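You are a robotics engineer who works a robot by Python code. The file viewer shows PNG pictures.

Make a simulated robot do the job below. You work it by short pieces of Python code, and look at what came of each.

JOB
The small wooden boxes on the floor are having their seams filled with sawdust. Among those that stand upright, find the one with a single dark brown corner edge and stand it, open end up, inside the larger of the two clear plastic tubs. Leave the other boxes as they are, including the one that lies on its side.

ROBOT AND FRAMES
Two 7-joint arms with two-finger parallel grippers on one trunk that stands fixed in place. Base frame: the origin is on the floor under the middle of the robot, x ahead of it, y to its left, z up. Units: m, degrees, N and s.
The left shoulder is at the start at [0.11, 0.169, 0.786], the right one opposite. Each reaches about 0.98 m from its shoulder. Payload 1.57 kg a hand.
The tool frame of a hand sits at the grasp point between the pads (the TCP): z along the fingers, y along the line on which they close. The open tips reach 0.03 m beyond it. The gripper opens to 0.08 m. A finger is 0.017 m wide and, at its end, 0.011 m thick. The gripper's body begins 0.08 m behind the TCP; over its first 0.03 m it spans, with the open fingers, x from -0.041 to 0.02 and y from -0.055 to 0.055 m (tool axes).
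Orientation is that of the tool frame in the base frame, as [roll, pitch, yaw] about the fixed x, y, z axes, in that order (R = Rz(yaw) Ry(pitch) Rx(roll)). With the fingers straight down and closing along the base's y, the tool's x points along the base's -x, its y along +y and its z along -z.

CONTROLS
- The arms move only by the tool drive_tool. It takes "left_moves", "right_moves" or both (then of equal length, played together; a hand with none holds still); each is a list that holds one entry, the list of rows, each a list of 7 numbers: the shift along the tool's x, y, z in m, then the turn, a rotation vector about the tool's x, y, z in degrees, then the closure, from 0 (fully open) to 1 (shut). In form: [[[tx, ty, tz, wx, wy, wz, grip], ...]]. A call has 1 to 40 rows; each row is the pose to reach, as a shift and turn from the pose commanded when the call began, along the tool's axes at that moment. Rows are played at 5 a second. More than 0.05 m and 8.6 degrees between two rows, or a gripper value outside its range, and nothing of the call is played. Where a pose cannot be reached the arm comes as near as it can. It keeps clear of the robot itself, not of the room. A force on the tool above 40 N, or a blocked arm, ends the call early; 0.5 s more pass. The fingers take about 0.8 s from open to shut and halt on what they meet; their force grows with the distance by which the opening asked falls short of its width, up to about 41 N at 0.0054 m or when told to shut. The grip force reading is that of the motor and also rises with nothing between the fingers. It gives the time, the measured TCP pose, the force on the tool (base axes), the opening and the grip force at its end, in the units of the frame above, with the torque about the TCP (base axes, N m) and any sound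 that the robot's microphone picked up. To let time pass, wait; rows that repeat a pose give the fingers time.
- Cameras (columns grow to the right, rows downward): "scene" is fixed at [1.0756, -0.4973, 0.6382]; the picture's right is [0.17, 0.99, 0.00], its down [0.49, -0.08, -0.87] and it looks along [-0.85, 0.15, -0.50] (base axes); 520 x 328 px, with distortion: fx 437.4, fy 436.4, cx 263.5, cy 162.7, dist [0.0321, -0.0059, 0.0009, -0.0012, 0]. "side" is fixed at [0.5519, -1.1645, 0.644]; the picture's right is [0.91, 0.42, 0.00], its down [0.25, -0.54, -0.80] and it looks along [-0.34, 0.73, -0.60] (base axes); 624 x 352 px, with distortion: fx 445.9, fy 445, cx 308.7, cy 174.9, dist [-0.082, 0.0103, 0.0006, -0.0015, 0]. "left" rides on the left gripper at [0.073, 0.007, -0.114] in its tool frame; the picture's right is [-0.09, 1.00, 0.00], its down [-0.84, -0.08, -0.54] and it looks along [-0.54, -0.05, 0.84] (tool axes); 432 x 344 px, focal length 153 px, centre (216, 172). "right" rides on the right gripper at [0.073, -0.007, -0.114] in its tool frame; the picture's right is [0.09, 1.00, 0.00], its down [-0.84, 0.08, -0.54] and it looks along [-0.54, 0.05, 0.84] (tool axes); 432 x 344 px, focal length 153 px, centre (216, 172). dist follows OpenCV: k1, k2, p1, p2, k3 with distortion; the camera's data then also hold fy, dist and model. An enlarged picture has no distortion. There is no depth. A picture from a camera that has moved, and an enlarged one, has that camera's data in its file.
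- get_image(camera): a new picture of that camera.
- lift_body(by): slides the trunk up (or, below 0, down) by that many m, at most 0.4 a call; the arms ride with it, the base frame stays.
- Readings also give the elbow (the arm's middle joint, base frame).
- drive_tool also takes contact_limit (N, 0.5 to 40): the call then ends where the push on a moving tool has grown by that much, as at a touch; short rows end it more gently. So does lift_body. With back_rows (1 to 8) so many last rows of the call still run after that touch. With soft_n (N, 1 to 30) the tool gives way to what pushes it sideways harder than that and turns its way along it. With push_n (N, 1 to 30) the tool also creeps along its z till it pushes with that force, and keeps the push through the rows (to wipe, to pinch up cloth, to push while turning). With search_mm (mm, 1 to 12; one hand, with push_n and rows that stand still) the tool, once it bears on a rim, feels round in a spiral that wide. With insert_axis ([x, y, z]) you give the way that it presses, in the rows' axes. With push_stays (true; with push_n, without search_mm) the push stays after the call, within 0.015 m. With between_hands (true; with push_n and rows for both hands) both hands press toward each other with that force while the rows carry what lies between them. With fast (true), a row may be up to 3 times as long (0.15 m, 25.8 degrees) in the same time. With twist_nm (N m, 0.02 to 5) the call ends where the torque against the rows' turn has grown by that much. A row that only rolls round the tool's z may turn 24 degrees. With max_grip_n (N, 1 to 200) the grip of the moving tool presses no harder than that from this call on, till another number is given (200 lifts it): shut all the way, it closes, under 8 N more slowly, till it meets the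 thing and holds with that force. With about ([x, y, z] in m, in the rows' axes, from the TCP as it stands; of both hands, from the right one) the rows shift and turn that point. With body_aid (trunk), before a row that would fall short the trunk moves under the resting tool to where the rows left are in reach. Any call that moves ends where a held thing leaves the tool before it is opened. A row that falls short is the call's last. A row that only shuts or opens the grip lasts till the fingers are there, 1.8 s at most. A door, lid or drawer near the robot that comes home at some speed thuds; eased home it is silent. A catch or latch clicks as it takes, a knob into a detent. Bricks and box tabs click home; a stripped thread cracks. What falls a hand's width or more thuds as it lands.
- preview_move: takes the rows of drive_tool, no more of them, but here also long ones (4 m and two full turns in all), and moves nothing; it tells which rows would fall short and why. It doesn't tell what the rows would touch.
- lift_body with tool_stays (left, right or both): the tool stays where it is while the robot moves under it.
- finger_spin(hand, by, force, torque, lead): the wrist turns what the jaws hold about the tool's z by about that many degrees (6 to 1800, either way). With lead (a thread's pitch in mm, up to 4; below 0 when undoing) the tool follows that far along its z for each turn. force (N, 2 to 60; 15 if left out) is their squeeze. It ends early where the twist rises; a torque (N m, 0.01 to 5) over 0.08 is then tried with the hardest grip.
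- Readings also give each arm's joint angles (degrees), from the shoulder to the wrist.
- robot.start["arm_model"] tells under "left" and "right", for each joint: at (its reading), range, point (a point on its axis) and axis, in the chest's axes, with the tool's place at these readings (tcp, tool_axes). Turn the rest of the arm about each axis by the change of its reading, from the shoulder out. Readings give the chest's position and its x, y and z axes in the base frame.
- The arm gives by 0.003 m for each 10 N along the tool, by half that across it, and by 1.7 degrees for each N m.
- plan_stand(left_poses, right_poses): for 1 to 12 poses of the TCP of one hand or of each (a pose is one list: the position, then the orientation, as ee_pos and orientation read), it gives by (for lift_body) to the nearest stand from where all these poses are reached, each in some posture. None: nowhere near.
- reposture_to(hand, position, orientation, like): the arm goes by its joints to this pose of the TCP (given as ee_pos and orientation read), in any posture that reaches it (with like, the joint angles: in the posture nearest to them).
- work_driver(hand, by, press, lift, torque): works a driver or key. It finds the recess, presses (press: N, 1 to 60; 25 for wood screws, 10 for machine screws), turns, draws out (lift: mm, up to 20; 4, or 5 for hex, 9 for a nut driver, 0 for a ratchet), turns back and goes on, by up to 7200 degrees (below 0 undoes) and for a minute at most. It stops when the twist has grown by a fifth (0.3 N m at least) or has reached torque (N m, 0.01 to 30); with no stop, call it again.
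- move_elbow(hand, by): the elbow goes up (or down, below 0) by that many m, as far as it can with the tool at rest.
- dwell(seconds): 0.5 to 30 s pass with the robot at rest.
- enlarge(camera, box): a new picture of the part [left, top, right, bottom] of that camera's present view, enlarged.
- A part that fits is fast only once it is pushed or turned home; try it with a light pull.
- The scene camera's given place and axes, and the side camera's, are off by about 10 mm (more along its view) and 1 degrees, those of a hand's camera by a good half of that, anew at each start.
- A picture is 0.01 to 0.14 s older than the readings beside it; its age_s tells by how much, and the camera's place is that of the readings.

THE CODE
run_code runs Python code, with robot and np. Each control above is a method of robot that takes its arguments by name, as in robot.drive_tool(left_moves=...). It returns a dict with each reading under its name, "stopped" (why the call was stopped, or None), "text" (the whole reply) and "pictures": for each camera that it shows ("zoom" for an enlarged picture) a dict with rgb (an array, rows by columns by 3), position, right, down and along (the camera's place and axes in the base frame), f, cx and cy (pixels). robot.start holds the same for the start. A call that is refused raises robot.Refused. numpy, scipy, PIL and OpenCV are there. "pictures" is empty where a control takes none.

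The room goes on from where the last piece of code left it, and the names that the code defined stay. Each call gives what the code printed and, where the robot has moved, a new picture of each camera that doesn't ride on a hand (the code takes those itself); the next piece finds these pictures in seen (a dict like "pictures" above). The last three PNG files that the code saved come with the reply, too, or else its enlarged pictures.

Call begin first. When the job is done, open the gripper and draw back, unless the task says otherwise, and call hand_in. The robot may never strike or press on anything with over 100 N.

Request:
begin()

```text
The code runs in /workdir/runs/start0.
clock: 0.0
left_ee_pos: [0.5091, -0.0707, 0.2891]
left_orientation: [179.9, -0.1, 180.0]
left_wrist_force: [0.1, -0.4, 1.0]
left_ft_torque: [0.0, -0.02, -0.01]
left_finger_gap: 0.0799
left_grip_force: 0.1
left_joint angles: [0.4, 10.5, -35.7, 20.1, -66.3, -39.4, 9.9]
left_elbow: [0.3192, -0.0343, 0.5113]
right_ee_pos: [0.4773, -0.5544, 0.3187]
right_orientation: [180.0, 0.0, -180.0]
right_wrist_force: [-0.1, 0.3, 0.0]
right_ft_torque: [0.0, -0.01, 0.0]
right_finger_gap: 0.0798
right_grip_force: 0.1
right_joint angles: [8.1, 18.0, 30.6, 13.2, 35.8, -39.4, -45.2]
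right_elbow: [0.3419, -0.4178, 0.5374]
trunk travel left (down, up): [-0.1, 0.79]
chest position: [0.0015, -0.0015, 0.701]
chest axes: [[1.0, 0.0002, -0.0025], [-0.0002, 1.0, 0.0015], [0.0025, -0.0015, 1.0]]
at 0 s; pictures: scene, side
```

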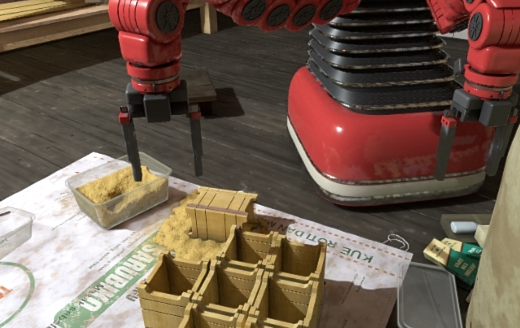

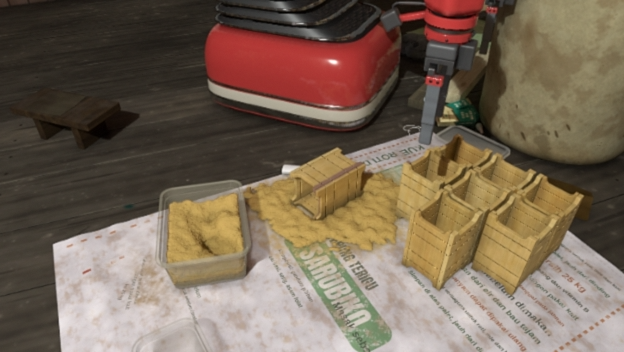

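```python
from PIL import Image
print(robot.start.keys())
print(robot.start['arm_model'])
def save(p,name,scale=1):
    im=Image.fromarray(np.asarray(p['rgb']).astype(np.uint8))
    if scale!=1: im=im.resize((int(im.width*scale),int(im.height*scale)),Image.LANCZOS)
    im.save(name)
L=robot.get_image(camera='left'); print(L['text']); 
R=robot.get_image(camera='right')
print(L['pictures'].keys())
save(L['pictures']['left'],'l.png',2.5); save(R['pictures']['right'],'r.png',2.5)
z=robot.enlarge(camera='side',box=[380,110,600,310]); print(z['text']); save(z['pictures']['zoom'],'z.png')
print({k:v for k,v in z['pictures']['zoom'].items() if k!='rgb'})
```

```text
dict_keys(['stopped', 'text', 'clock', 'left_ee_pos', 'left_orientation', 'left_wrist_force', 'left_ft_torque', 'left_finger_gap', 'left_grip_force', 'left_joint angles', 'left_elbow', 'right_ee_pos', 'right_orientation', 'right_wrist_force', 'right_ft_torque', 'right_finger_gap', 'right_grip_force', 'right_joint angles', 'right_elbow', 'trunk travel left (down, up)', 'chest position', 'chest axes', 'pictures', 'arm_model'])
{'left': {'at': [0.41, 10.53, -35.72, 20.11, -66.3, -39.35, 9.87], 'range': [[-141.0, 141.0], [-24.0, 37.0], [-36.0, 36.0], [-17.0, 37.0], [-164.0, 164.0], [-39.0, 39.0], [-172.0, 172.0]], 'point': [[0.1081, 0.1705, 0.0856], [0.1398, 0.1705, -0.1097], [0.1949, 0.1371, -0.1984], [0.318, -0.0365, -0.1917], [0.3679, -0.0452, -0.1644], [0.5071, -0.0694, -0.1939], [0.5073, -0.0695, -0.2539]], 'axis': [[-0.0025, 0.0015, 1.0], [0.0215, -2.9999, 0.0045], [1.701, 0.0137, 1.0519], [-1.9852, -1.2829, 3.2269], [-0.8676, 0.1502, -0.474], [-0.5136, -2.9557, 0.0035], [-0.0039, 0.0018, 1.0]], 'slides': [False, False, False, False, False, False, False], 'tcp': [0.5079, -0.0698, -0.4089], 'tool_axes': [[-1.0, -0.0002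, -0.0039], [-0.0001, 1.0, -0.0018], [0.0039, -0.0018, -1.0]]}, 'right': {'at': [8.12, 18.01, 30.63, 13.19, 35.81, -39.39, -45.16], 'range': [[-141.0, 141.0], [-24.0, 37.0], [-36.0, 36.0], [-17.0, 37.0], [-164.0, 164.0], [-39.0, 39.0], [-172.0, 172.0]], 'point': [[0.1081, -0.1682, 0.0861], [0.1597, -0.1758, -0.1001], [0.2415, -0.2172, -0.1628], [0.3402, -0.4169, -0.1604], [0.3758, -0.4528, -0.133], [0.4755, -0.5529, -0.1623], [0.4757, -0.5531, -0.2223]], 'axis': [[0.0025, -0.0015, -1.0], [-0.4237, -2.9699, 0.0033], [-1.1587, 0.1635, -1.6219], [-3.0871, -1.5001, 2.0542], [0.6198, -0.624, 0.4758], [-2.1269, -2.1157, -0.0041], [0.004, -0.0021, -1.0]], 'slides': [False, False, False, False, False, False, False], 'tcp': [0.4763, -0.5534, -0.3773], 'tool_axes': [[-1.0, -0.0002, -0.004], [-0.0002, 1.0, -0.0021], [0.004, -0.0021, -1.0]]}}
taken
dict_keys(['left'])
1.67 times; it has an f, cx and cy of its own
{'position': array([ 0.5519, -1.1645,  0.644 ]), 'right': array([0.9055, 0.4244, 0.    ]), 'down': array([ 0.2536, -0.541 , -0.8019]), 'along': array([-0.3404,  0.7261, -0.5975]), 'f': 745.5, 'cx': 58.2, 'cy': 113.3, 'age_s': 0.041}
at 0 s; pictures: l.png, r.png, z.png
```

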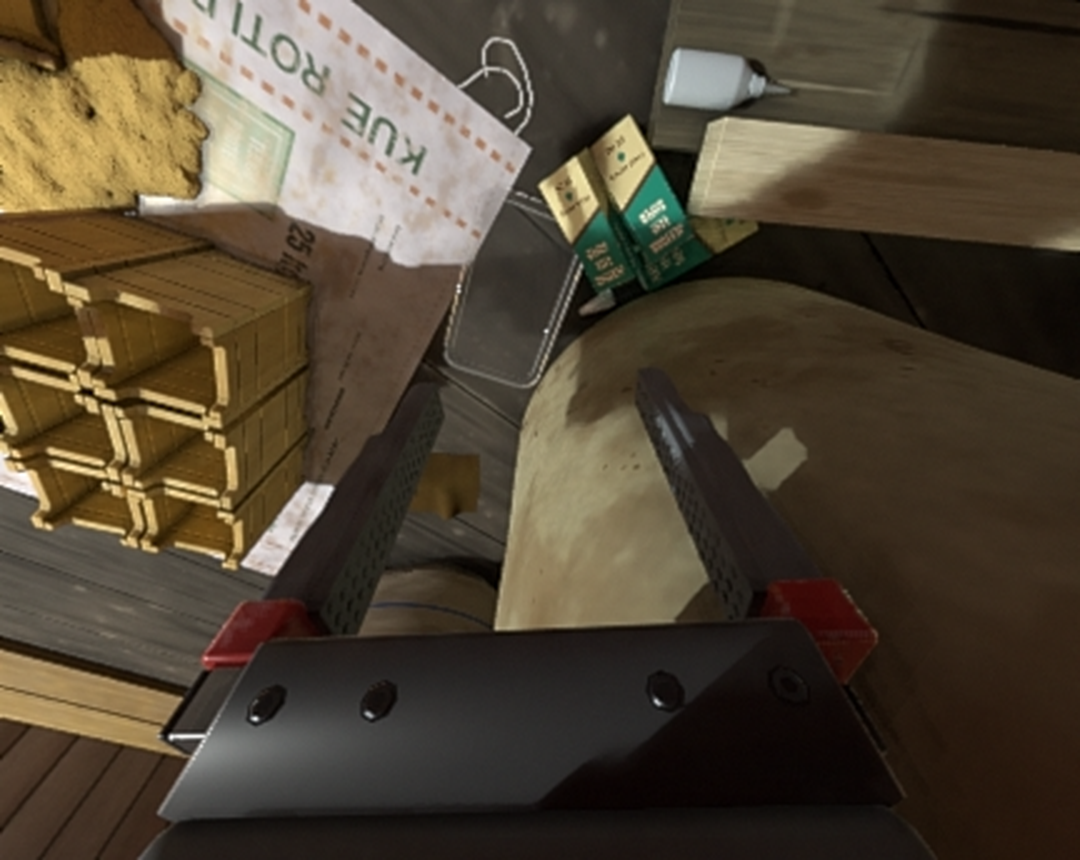

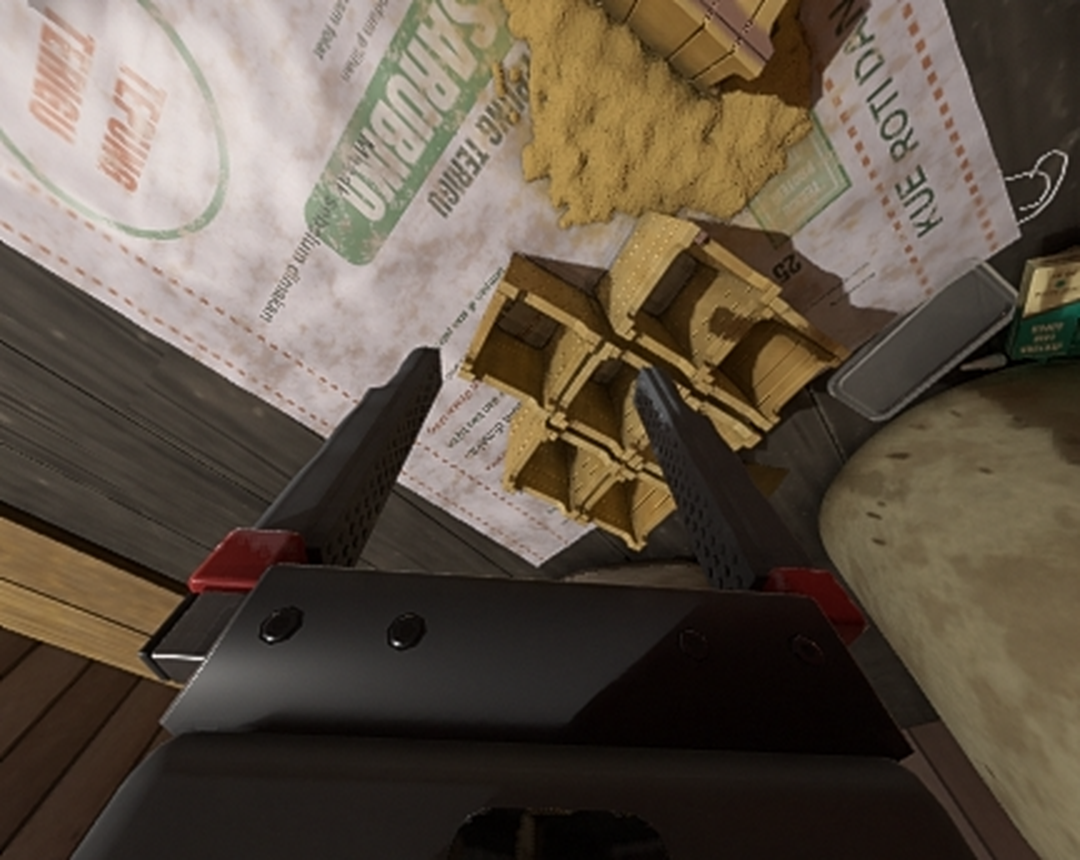

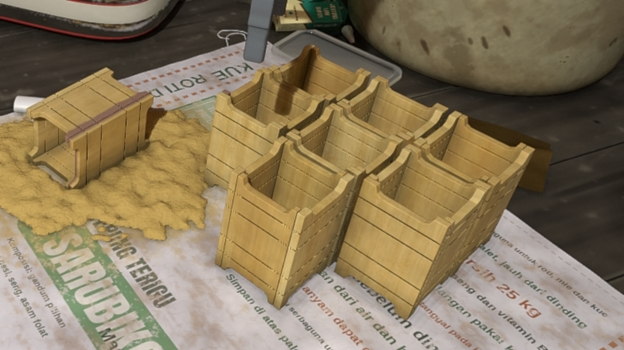

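```python
z=robot.enlarge(camera='scene',box=[130,190,340,328]); save(z['pictures']['zoom'],'z1.png',2)
z=robot.enlarge(camera='left',box=[0,70,140,240]); save(z['pictures']['zoom'],'z2.png',2.5)
z=robot.enlarge(camera='right',box=[175,75,350,230]); save(z['pictures']['zoom'],'z3.png',2.5)
```

```text
at 0 s; pictures: z1.png, z2.png, z3.png
```

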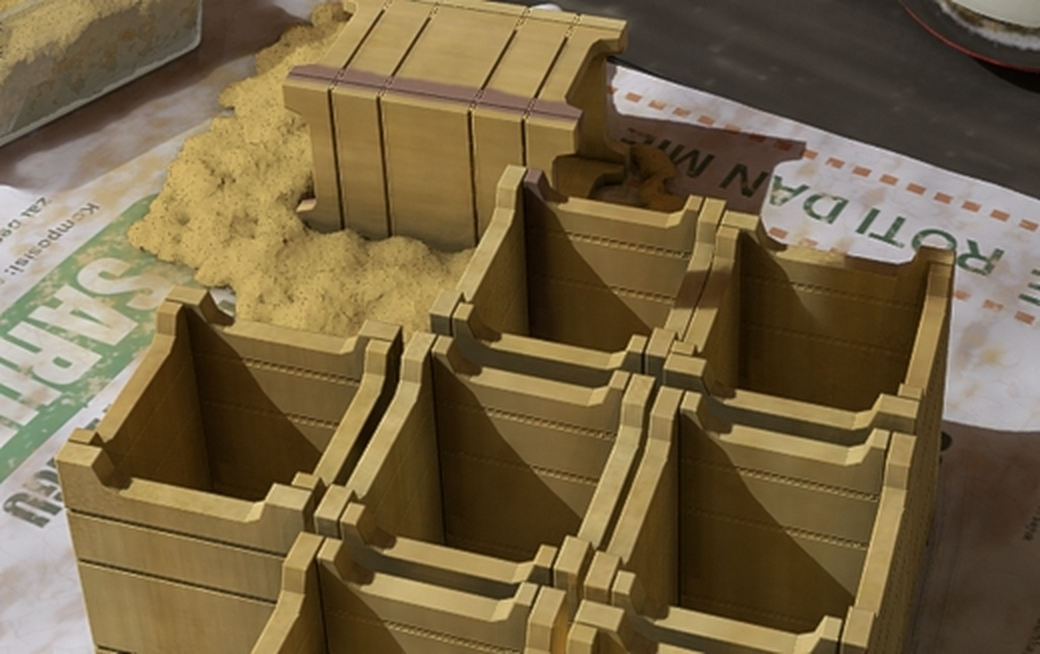

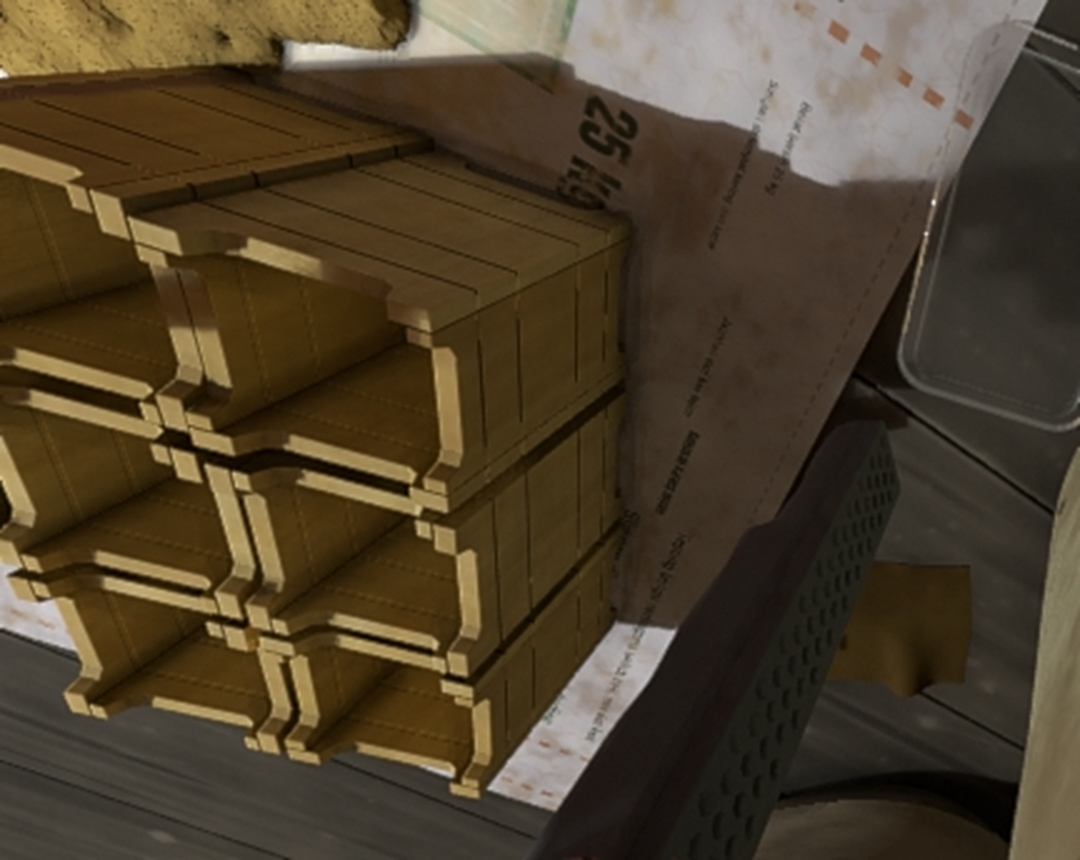

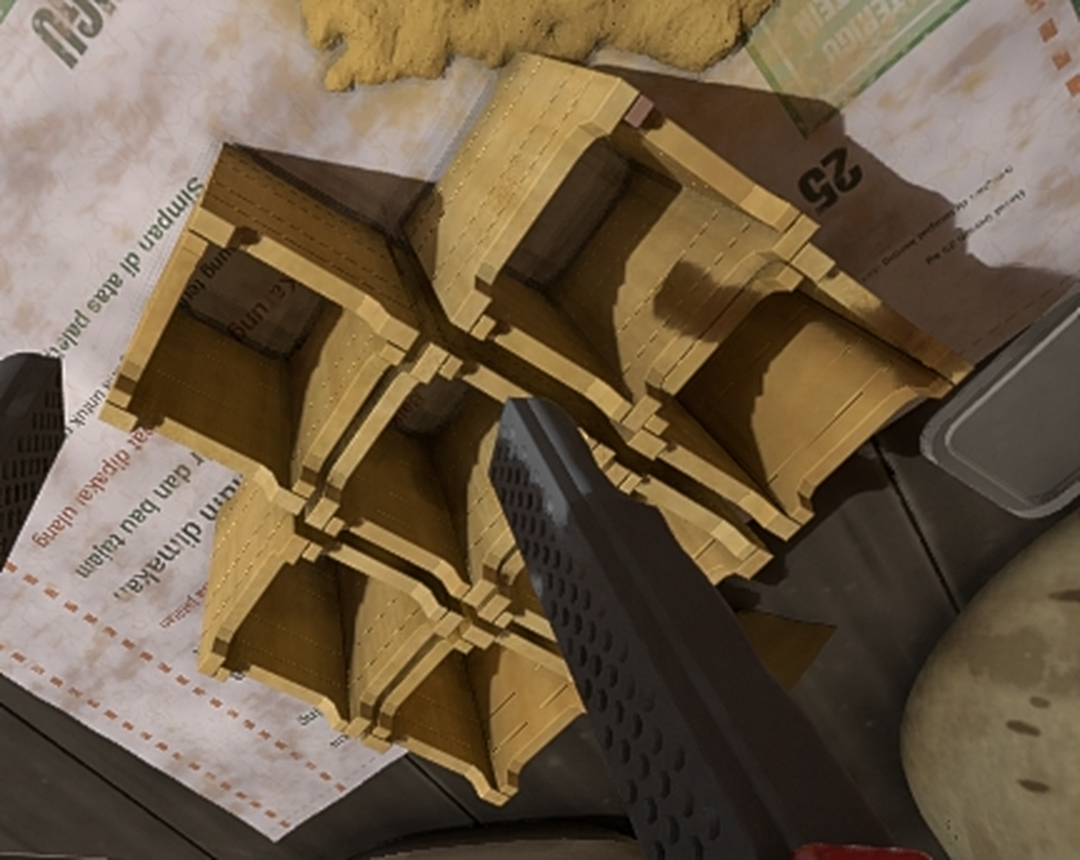

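```python
import cv2
from scipy.spatial.transform import Rotation as Rot
print({k:v for k,v in robot.start['pictures']['side'].items() if k!='rgb'})
def ray(p,u,v):
    if 'dist' in p:
        K=np.array([[p['f'],0,p['cx']],[0,p.get('fy',p['f']),p['cy']],[0,0,1]])
        x,y=cv2.undistortPoints(np.array([[[u,v]]],float),K,np.array(p['dist'],float))[0,0]
    else:
        x,y=(u-p['cx'])/p['f'],(v-p['cy'])/p['f']
    d=x*np.array(p['right'])+y*np.array(p['down'])+np.array(p['along'])
    return np.array(p['position']),d/np.linalg.norm(d)
def hit(p,u,v,z=0):
    o,d=ray(p,u,v); return o+d*(z-o[2])/d[2]
def proj(p,X):
    X=np.array(X,float)-p['position']
    x,y,zz=X@p['right'],X@p['down'],X@p['along']
    x/=zz;y/=zz
    if 'dist' in p:
        k1,k2,p1,p2,k3=p['dist']; r2=x*x+y*y; s=1+k1*r2+k2*r2*r2+k3*r2**3
        x,y=x*s+2*p1*x*y+p2*(r2+2*x*x), y*s+p1*(r2+2*y*y)+2*p2*x*y
    return np.array([p['cx']+p['f']*x,p['cy']+p.get('fy',p['f'])*y])
def tri(*obs):
    A=np.zeros((3,3));b=np.zeros(3);rs=[]
    for p,u,v in obs:
        o,d=ray(p,u,v);M=np.eye(3)-np.outer(d,d);A+=M;b+=M@o;rs.append((o,M))
    X=np.linalg.solve(A,b)
    return X,[round(float(np.linalg.norm(M@(X-o))),4) for o,M in rs]
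S0=robot.start['pictures']
print('tub1', tri((S0['scene'],66,181),(S0['side'],163,266)))
for n,(u,v) in dict(tub1=(205,270),tub2=(170,340)).items(): print(n,hit(S0['side'],u,v,0.0),hit(S0['side'],u,v,0.05))
print(tri((S0['scene'],238,224),(S0['side'],404,163)))
z=robot.enlarge(camera='scene',box=[0,140,190,280]); save(z['pictures']['zoom'],'z1.png',2)
z=robot.enlarge(camera='side',box=[90,170,300,352]); save(z['pictures']['zoom'],'z2.png',2)
```

```text
{'position': array([ 0.5519, -1.1645,  0.644 ]), 'right': array([0.9055, 0.4244, 0.    ]), 'down': array([ 0.2536, -0.541 , -0.8019]), 'along': array([-0.3404,  0.7261, -0.5975]), 'f': 445.9, 'cx': 308.7, 'cy': 174.9, 'fy': 445.0, 'dist': array([-0.082 ,  0.0103,  0.0006, -0.0015,  0.    ]), 'model': 'radial', 'age_s': 0.041}
tub1 (array([ 0.11566656, -0.81212014,  0.07479188]), [0.0012, 0.0012])
tub1 [ 0.13559201 -0.7377242   0.        ] [ 0.16791406 -0.77085897  0.05      ]
tub2 [ 0.17200705 -0.88728557  0.        ] [ 0.20150185 -0.90880843  0.05      ]
(array([ 0.41965126, -0.43207047,  0.13184351]), [0.0049, 0.0049])
at 0 s; pictures: z1.png, z2.png
```

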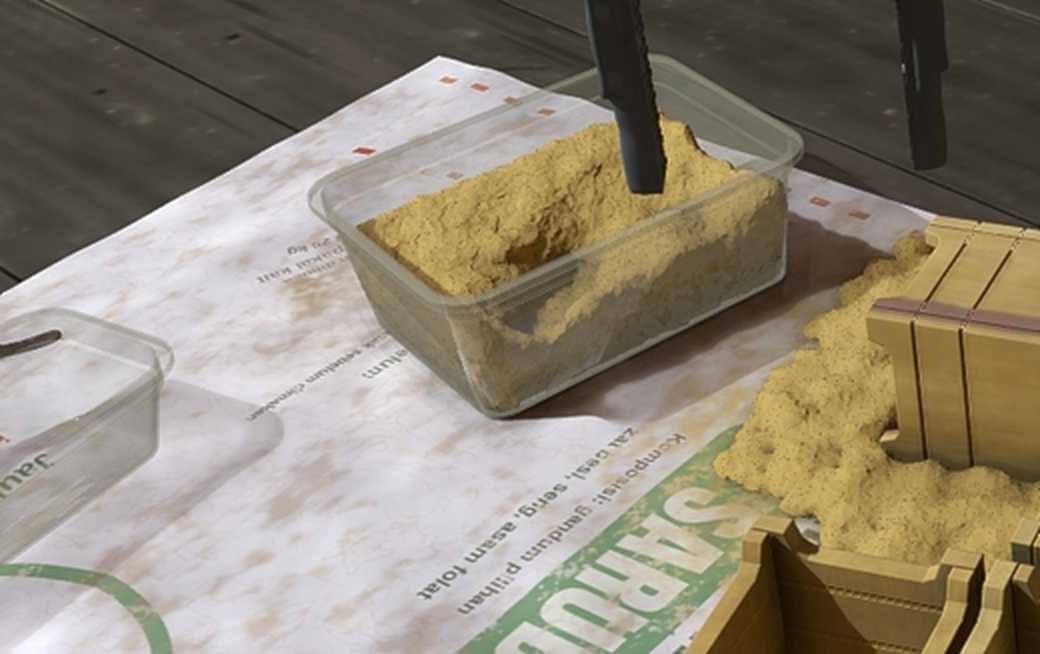

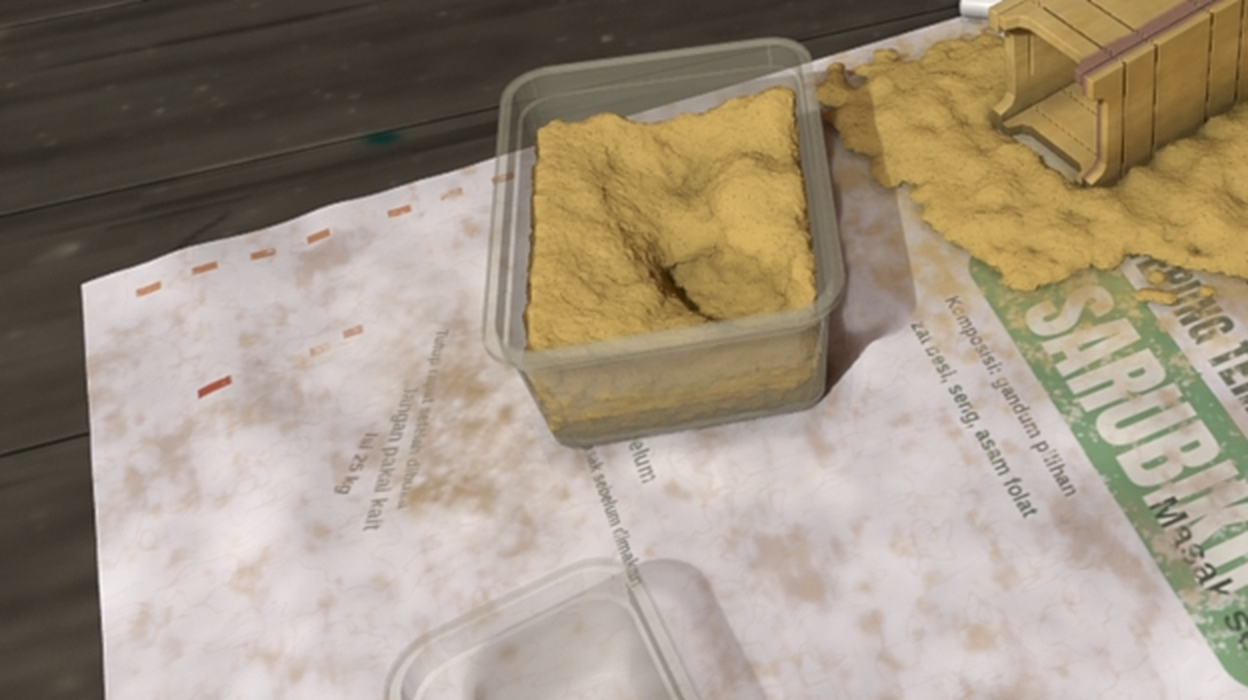

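```python
state={'last':robot.start}
def upd(r):
    if 'right_ee_pos' in r: state['last']=r
    return r
def pose(h):
    r=state['last']; return np.array(r[h+'_ee_pos'],float),Rot.from_euler('xyz',r[h+'_orientation'],degrees=True)
def Rdown(yaw=0,tilt=None):
    R=Rot.from_euler('z',yaw,degrees=True)*Rot.from_euler('xyz',[180,0,180],degrees=True)
    return R
grip={'left':0.0,'right':0.0}
def rows_to(h,wps,step=0.03,ang=6,g=None,hold=0):
    p0,R0=pose(h); rows=[]; pp,Rp=p0,R0
    g=grip[h] if g is None else g
    for p,R in wps:
        p=np.array(p,float); R=Rp if R is None else R
        dv=(Rp.inv()*R).as_rotvec()
        n=max(1,int(np.ceil(max(np.linalg.norm(p-pp)/step,np.degrees(np.linalg.norm(dv))/ang))))
        for i in range(1,n+1):
            pi=pp+(p-pp)*i/n; Ri=Rp*Rot.from_rotvec(dv*i/n)
            rows.append([*map(float,R0.inv().apply(pi-p0)),*map(float,(R0.inv()*Ri).as_rotvec(degrees=True)),float(g)])
        pp,Rp=p,R
    rows+= [rows[-1]]*hold
    return rows
def brief(r,h):
    print('stopped:',r['stopped'],'| t',r.get('clock'),'pos',r[h+'_ee_pos'],'ori',r[h+'_orientation'],'F',r[h+'_wrist_force'],'T',r[h+'_ft_torque'],'gap',r[h+'_finger_gap'],'gf',r[h+'_grip_force'],'q',r[h+'_joint angles'],'elb',r[h+'_elbow'],'chest',r.get('chest position'))
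    for l in r['text'].split('\n'):
        if any(w in l.lower() for w in ['sound','short','heard','thud','click']): print('  !',l)
def go(h,wps,step=0.03,ang=6,g=None,hold=0,**kw):
    rows=rows_to(h,wps,step,ang,g,hold)
    if g is not None: grip[h]=g
    r=upd(robot.drive_tool(**{h+'_moves':[rows]},**kw)); brief(r,h); return r
def prev(h,wps,step=0.04,ang=8):
    rows=rows_to(h,wps,step,ang)
    r=robot.preview_move(**{h+'_moves':[rows]}); print(len(rows),r['text']); return r
def cam(c):
    return robot.get_image(camera=c)['pictures'][c]
def zoom(c,box):
    return robot.enlarge(camera=c,box=box)['pictures']['zoom']
prev('right',[([0.33,-0.55,0.32],Rdown(0))])
prev('right',[([0.33,-0.55,0.32],Rdown(0)),([0.15,-0.72,0.30],Rdown(-60))])
prev('right',[([0.33,-0.55,0.32],Rdown(0)),([0.15,-0.72,0.30],Rdown(0))])
prev('right',[([0.43,-0.45,0.30],Rdown(0))])
prev('right',[([0.43,-0.45,0.30],Rdown(0)),([0.43,-0.45,0.10],Rdown(0))])
prev('left',[([0.40,-0.30,0.29],Rdown(0))])
```

```text
4 right hand would fall short: row 1, 2, 3, 4 (row 1: joint 3, 6 at its end (1 is at the shoulder); short by 0.007 m and 0.0 degrees; the last pose is in reach with the trunk moved by 0.05 m; with body_aid the robot looks for a place from which the rows are in reach)
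12 right hand would fall short: row 1, 2, 3, 4, 5, 6, 7, 8, 9, 10 (row 1: joint 3, 6 at its end (1 is at the shoulder); short by 0.007 m and 0.0 degrees; another posture of the arm reaches the last pose; with body_aid the robot looks for a place from which the rows are in reach)
11 right hand would fall short: row 1, 2, 3, 4, 5, 6, 7, 8, 9 (row 1: joint 3, 6 at its end (1 is at the shoulder); short by 0.007 m and 0.0 degrees; another posture of the arm reaches the last pose; with body_aid the robot looks for a place from which the rows are in reach)
3 right hand would fall short: row 1, 2, 3 (row 1: joint 3, 6 at its end (1 is at the shoulder); short by 0.011 m and 0.0 degrees; the last pose is in reach with the trunk moved by 0.05 m; with body_aid the robot looks for a place from which the rows are in reach)
8 right hand would fall short: row 1, 2, 3 (row 1: joint 3, 6 at its end (1 is at the shoulder); short by 0.011 m and 0.0 degrees; another posture of the arm reaches the last pose; with body_aid the robot looks for a place from which the rows are in reach)
7 every row is in reach
at 0 s; pictures: scene, side
```

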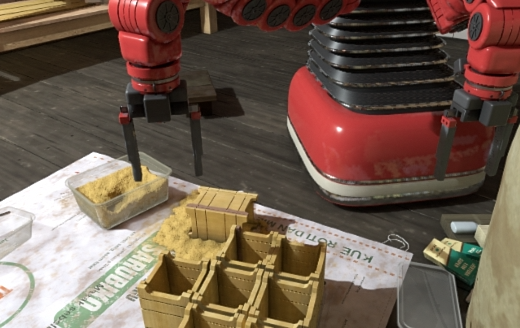

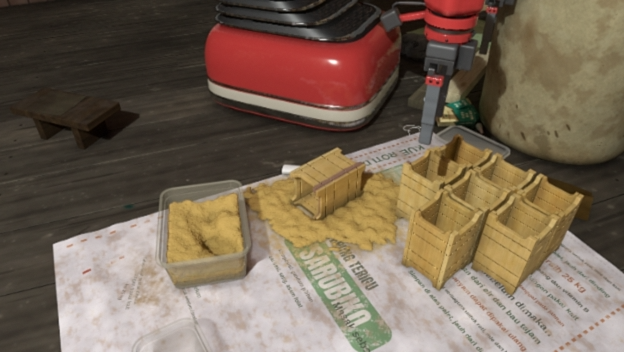

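```python
def P7(p,R): return [*map(float,p),*map(float,R.as_euler('xyz',degrees=True))]
ps=[P7([0.33,-0.55,0.30],Rdown(0)),P7([0.15,-0.72,0.30],Rdown(-60)),P7([0.44,-0.42,0.10],Rdown(-20)),P7([0.44,-0.42,0.30],Rdown(-20)),P7([0.13,-0.72,0.13],Rdown(-20)),P7([0.13,-0.72,0.30],Rdown(-20))]
r=robot.plan_stand(right_poses=ps); print(r)
```

```text
{'stopped': None, 'text': 'by: None', 'by': None, 'pictures': {}}
at 0 s; pictures: scene, side
```

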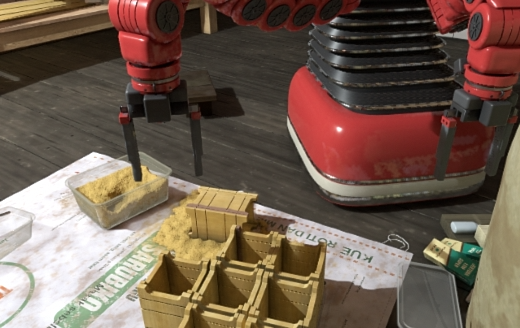

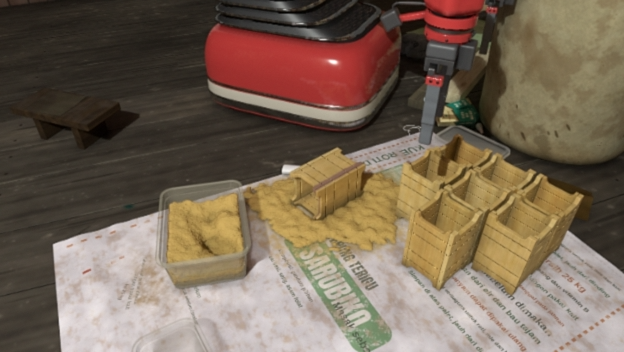

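```python
for p in ps:
    print(np.round(p,2),robot.plan_stand(right_poses=[p])['by'])
from scipy.optimize import least_squares
AM=robot.start['arm_model']
def fk(h,q,chest=(0.0015,-0.0015,0.701)):
    m=AM[h]; R=Rot.identity(); t=np.zeros(3); pts=[]
    for i in range(7):
        a=np.array(m['axis'][i]);p=np.array(m['point'][i])
        pts.append(R.apply(p)+t+chest)
        Ri=Rot.from_rotvec(a*np.radians(q[i]-m['at'][i]))
        t=R.apply(p-Ri.apply(p))+t; R=R*Ri
    return R.apply(m['tcp'])+t+chest, R*Rot.from_matrix(np.array(m['tool_axes']).T), pts
def ik(h,p,R,q0,cz=0.701):
    rg=np.array(AM[h]['range'])
    q0=np.clip(q0,rg[:,0]+.01,rg[:,1]-.01)
    def f(q):
        pp,RR,_=fk(h,q,np.array([0.0015,-0.0015,cz]))
        return np.r_[(pp-p)*100,(RR*R.inv()).as_rotvec()*20,(q-q0)*1e-4]
    s=least_squares(f,q0,bounds=(rg[:,0],rg[:,1]),max_nfev=60)
    e=f(s.x); return s.x,np.linalg.norm(e[:3])/100,np.degrees(np.linalg.norm(e[3:6])/20)
q0=np.array(robot.start['right_joint angles'])
print(fk('right',q0)[0])
for xy,yaw in [((0.44,-0.42),-20),((0.33,-0.55),0),((0.13,-0.72),-20)]:
    for z in [0.05,0.1,0.15,0.2,0.25,0.3,0.35]:
        q,e,a=ik('right',np.array([*xy,z]),Rdown(yaw),q0); print(xy,z,np.round(q),round(e,3),round(a,1))
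```

```text
[  0.33  -0.55   0.3  180.     0.   180.  ] 0.1
[ 1.5e-01 -7.2e-01  3.0e-01  1.8e+02  0.0e+00  1.2e+02] 0.0
[ 4.4e-01 -4.2e-01  1.0e-01  1.8e+02  0.0e+00  1.6e+02] -0.1
[  0.44  -0.42   0.3  180.     0.   160.  ] 0.1
[ 1.3e-01 -7.2e-01  1.3e-01  1.8e+02  0.0e+00  1.6e+02] -0.1
[ 1.3e-01 -7.2e-01  3.0e-01  1.8e+02  0.0e+00  1.6e+02] 0.0
[ 0.47808519 -0.55444486  0.32343289]
(0.44, -0.42) 0.05 [  3.   5.  22.  15.  43. -28.  -4.] 0.0 0.0
(0.44, -0.42) 0.1 [  7.   4.  25.  21.  49. -33.   7.] 0.0 0.0
(0.44, -0.42) 0.15 [  7.   4.  30.  23.  61. -35.  15.] 0.0 0.0
(0.44, -0.42) 0.2 [  8.   5.  34.  25.  71. -36.  20.] 0.0 0.0
(0.44, -0.42) 0.25 [ 12.   8.  36.  26.  78. -39.  24.] 0.0 0.0
(0.44, -0.42) 0.3 [-15.  30.  36.  -7.  -0. -20. -37.] 0.0 0.0
(0.44, -0.42) 0.35 [-12.  35.  33.  -9. -16. -21. -27.] 0.0 0.0
(0.33, -0.55) 0.05 [ 34.  10.  15.  11.  27. -27. -56.] 0.0 0.0
(0.33, -0.55) 0.1 [ 25.   6.  26.  16.  48. -31. -44.] 0.0 0.0
(0.33, -0.55) 0.15 [ 22.   5.  33.  18.  63. -32. -38.] 0.0 0.0
(0.33, -0.55) 0.2 [ 27.   6.  35.  22.  68. -36. -31.] 0.0 0.0
(0.33, -0.55) 0.25 [ 32.   8.  35.  24.  73. -39. -26.] 0.0 0.0
(0.33, -0.55) 0.3 [  7.  28.  36.  -5.   6. -23. -81.] 0.0 0.0
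(0.33, -0.55) 0.35 [  6.  33.  36.  -5.  -8. -25. -75.] 0.0 0.0
(0.13, -0.72) 0.05 [ 77.  13.   5.  11.   7. -24. -64.] 0.051 10.7
(0.13, -0.72) 0.1 [ 77.  15.   5.  11.   7. -27. -65.] 0.032 7.6
(0.13, -0.72) 0.15 [ 78.  17.   5.  11.   6. -29. -66.] 0.017 4.5
(0.13, -0.72) 0.2 [ 78.  18.   5.  11.   6. -32. -66.] 0.006 1.8
(0.13, -0.72) 0.25 [ 69.  20.  13.  11.  13. -35. -68.] 0.0 0.0
(0.13, -0.72) 0.3 [ 59.  20.  21.  11.  20. -37. -70.] 0.0 0.0
(0.13, -0.72) 0.35 [ 55.  22.  24.  11.  20. -39. -72.] 0.0 0.0
at 0 s; pictures: scene, side
```

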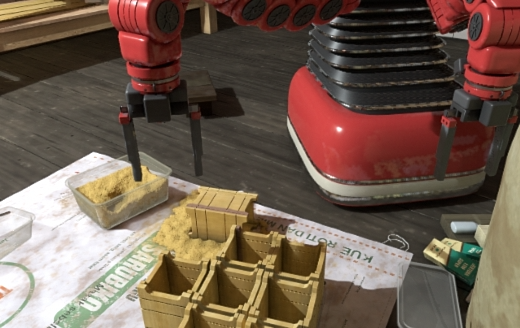

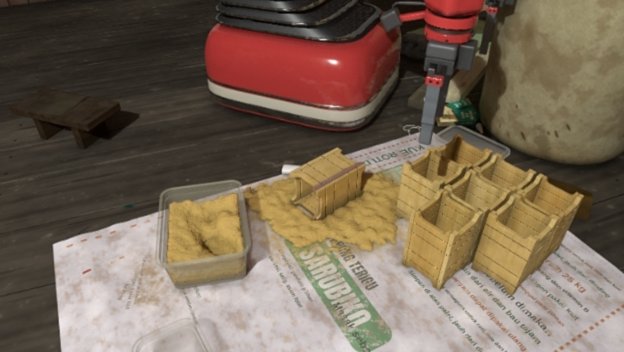

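```python
w=[([0.46,-0.57,0.26],Rdown(0)),([0.33,-0.66,0.26],Rdown(-30)),([0.17,-0.70,0.26],Rdown(-65))]
r=prev('right',w)
if 'every row' in r['text']:
    go('right',w)
    A1=cam('right'); save(A1,'r.png',2.5)
```

```text
11 every row is in reach
stopped: None | t 3.6 pos [0.1705, -0.6999, 0.2626] ori [-179.9, 0.1, 115.0] F [0.4, -0.9, 0.0] T [-0.01, 0.0, 0.03] gap 0.0798 gf 0.1 q [31.6, 22.6, 33.9, 2.9, 20.7, -30.8, -31.9] elb [0.1895, -0.5073, 0.5487] chest [0.0012, -0.0018, 0.701]
at 4 s; pictures: scene, side, r.png
```

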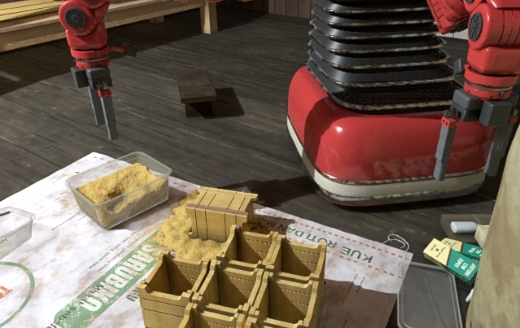

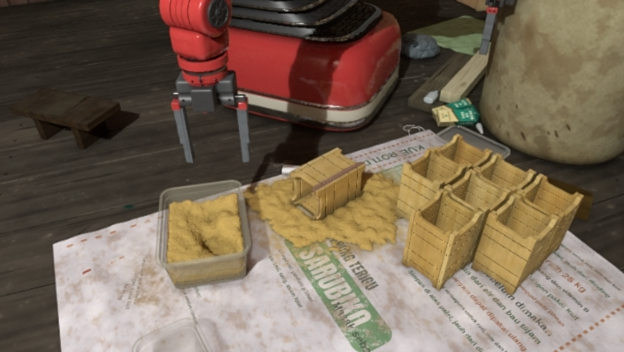

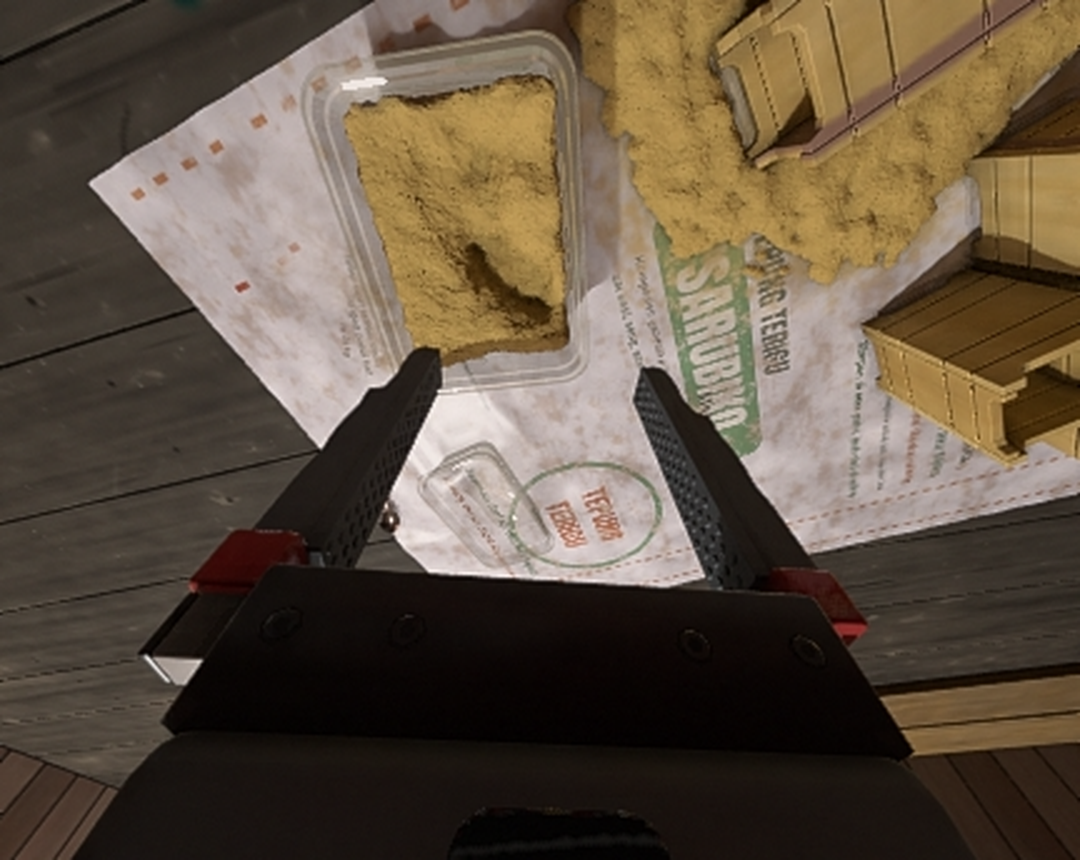

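```python
A1t=zoom('right',[105,0,255,165]); save(A1t,'z1.png',2.5)
A1s=zoom('right',[140,160,250,240]); save(A1s,'z2.png',2.5)
SdT=zoom('side',[140,170,270,300]); save(SdT,'z3.png',2.5)
ScT=zoom('scene',[55,140,185,240])
for p in (A1t,A1s,SdT,ScT): print(p['rgb'].shape,p['f'],p['cx'],p['cy'])
```

```text
(344, 432, 3) 318.2 291.1 358.6
(344, 432, 3) 599.5 298.5 62.0
(350, 624, 3) 1179.4 589.8 13.1
(327, 520, 3) 1432.2 726.5 74.3
at 4 s; pictures: z1.png, z2.png, z3.png
```

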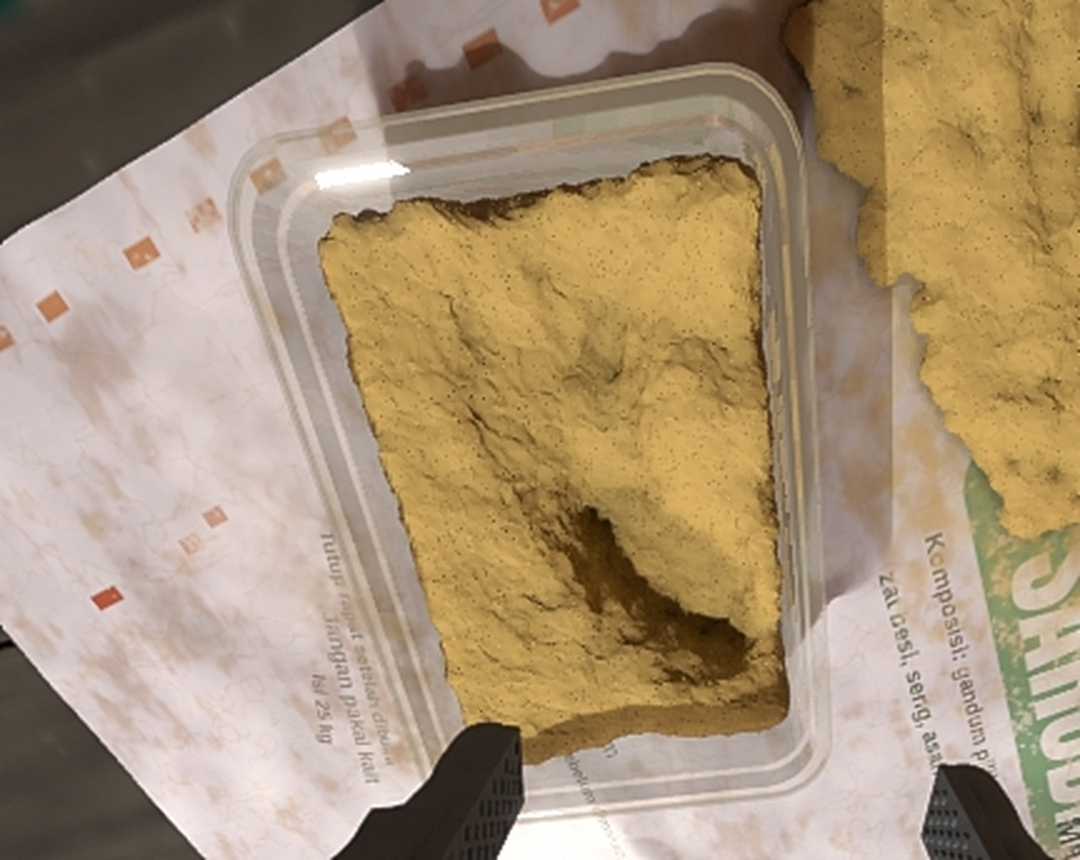

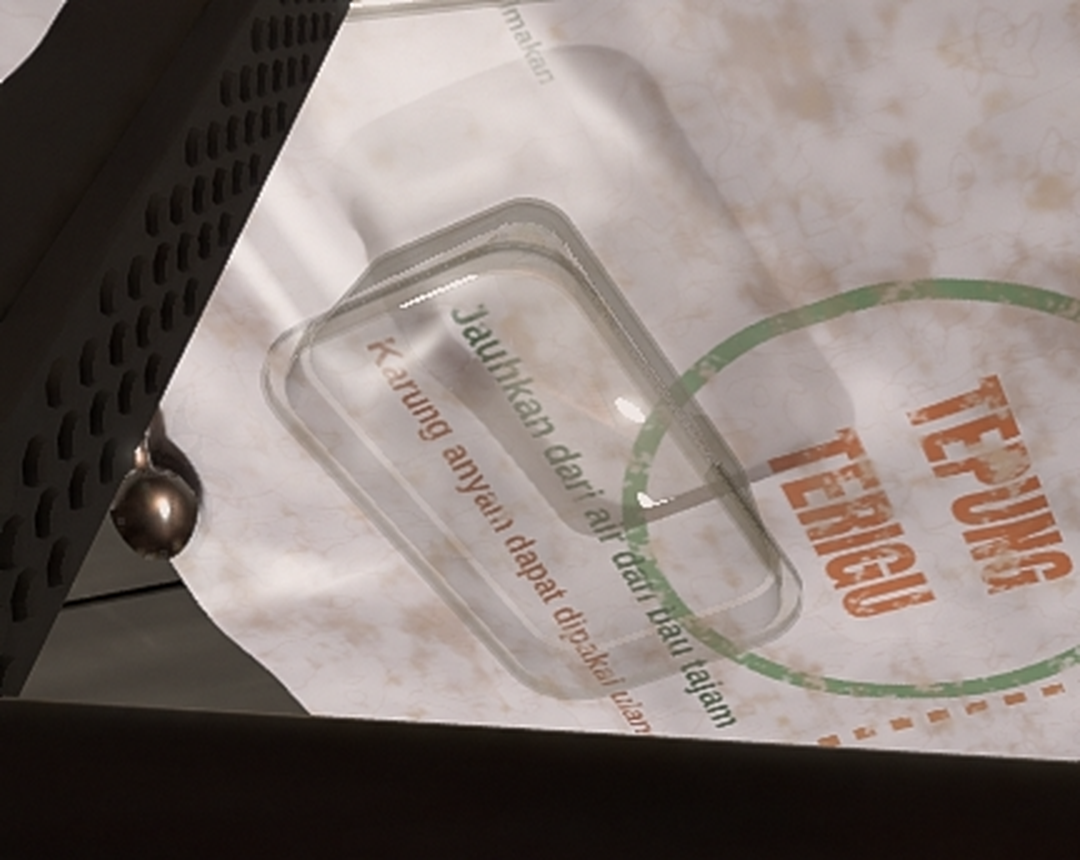

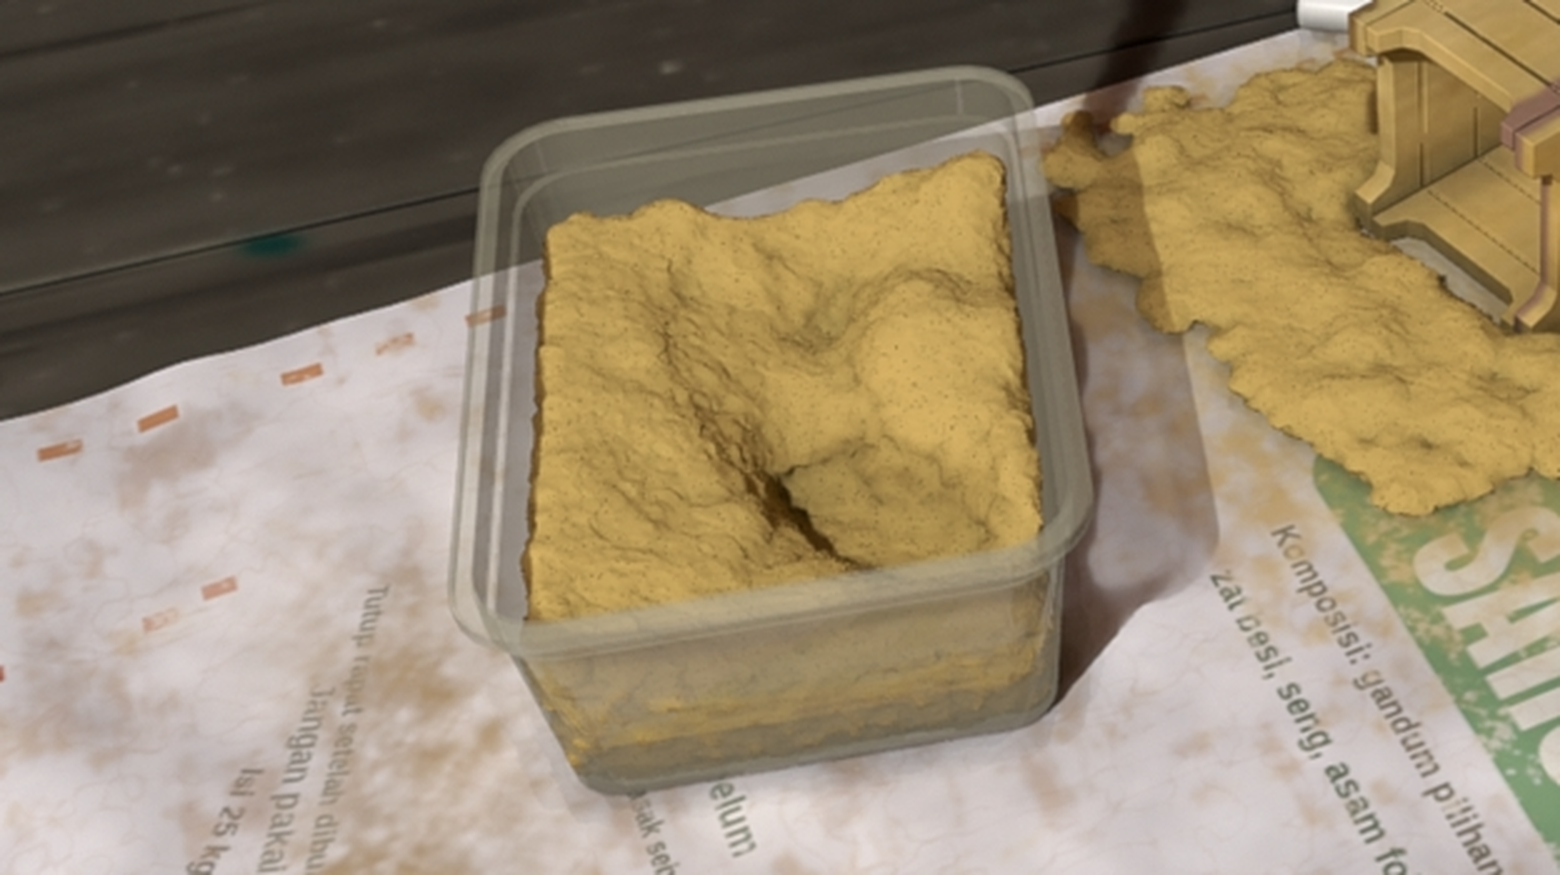

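```python
def projN(p,X):
    X=X-p['position']; x=X@p['right'];y=X@p['down'];zz=X@p['along']; x=x/zz;y=y/zz
    if 'dist' in p:
        k1,k2,p1,p2,k3=p['dist']; r2=x*x+y*y; s=1+k1*r2+k2*r2*r2+k3*r2**3
        x,y=x*s+2*p1*x*y+p2*(r2+2*x*x), y*s+p1*(r2+2*y*y)+2*p2*x*y
    return p['cx']+p['f']*x,p['cy']+p.get('fy',p['f'])*y
def ortho(p,c,half,z,n=600,grid=0.02):
    # picture right = +x, up = +y
    xs=c[0]+np.linspace(-half,half,n); ys=c[1]+np.linspace(half,-half,n)
    X,Y=np.meshgrid(xs,ys); u,v=projN(p,np.stack([X,Y,np.full_like(X,z)],-1))
    im=cv2.remap(np.ascontiguousarray(p['rgb']).astype(np.uint8),u.astype(np.float32),v.astype(np.float32),cv2.INTER_CUBIC)
    if grid:
        ov=im.copy()
        for gx in np.arange(np.ceil(xs[0]/grid),xs[-1]/grid)*grid:
            i=int(round((gx-xs[0])/(2*half)*(n-1))); cv2.line(ov,(i,0),(i,n),(0,255,255),1); cv2.putText(im,'%.0f'%(gx*100),(i-8,12),0,0.4,(255,0,0),1)
        for gy in np.arange(np.ceil(ys[-1]/grid),ys[0]/grid)*grid:
            j=int(round((ys[0]-gy)/(2*half)*(n-1))); cv2.line(ov,(0,j),(n,j),(0,255,255),1); cv2.putText(im,'%.0f'%(gy*100),(0,j+4),0,0.4,(255,0,0),1)
        im=cv2.addWeighted(im,0.75,ov,0.25,0)
    return im
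def sv(ims,name): Image.fromarray(np.hstack(ims)).save(name)
sv([ortho(p,(0.13,-0.72),0.14,0.075,n=520) for p in (A1t,SdT,ScT)],'o1.png')
sv([ortho(p,(0.28,-0.97),0.14,0.045,n=520) for p in (A1s,S0['side'],S0['scene'])],'o2.png')
```

```text
at 4 s; pictures: o1.png, o2.png
```

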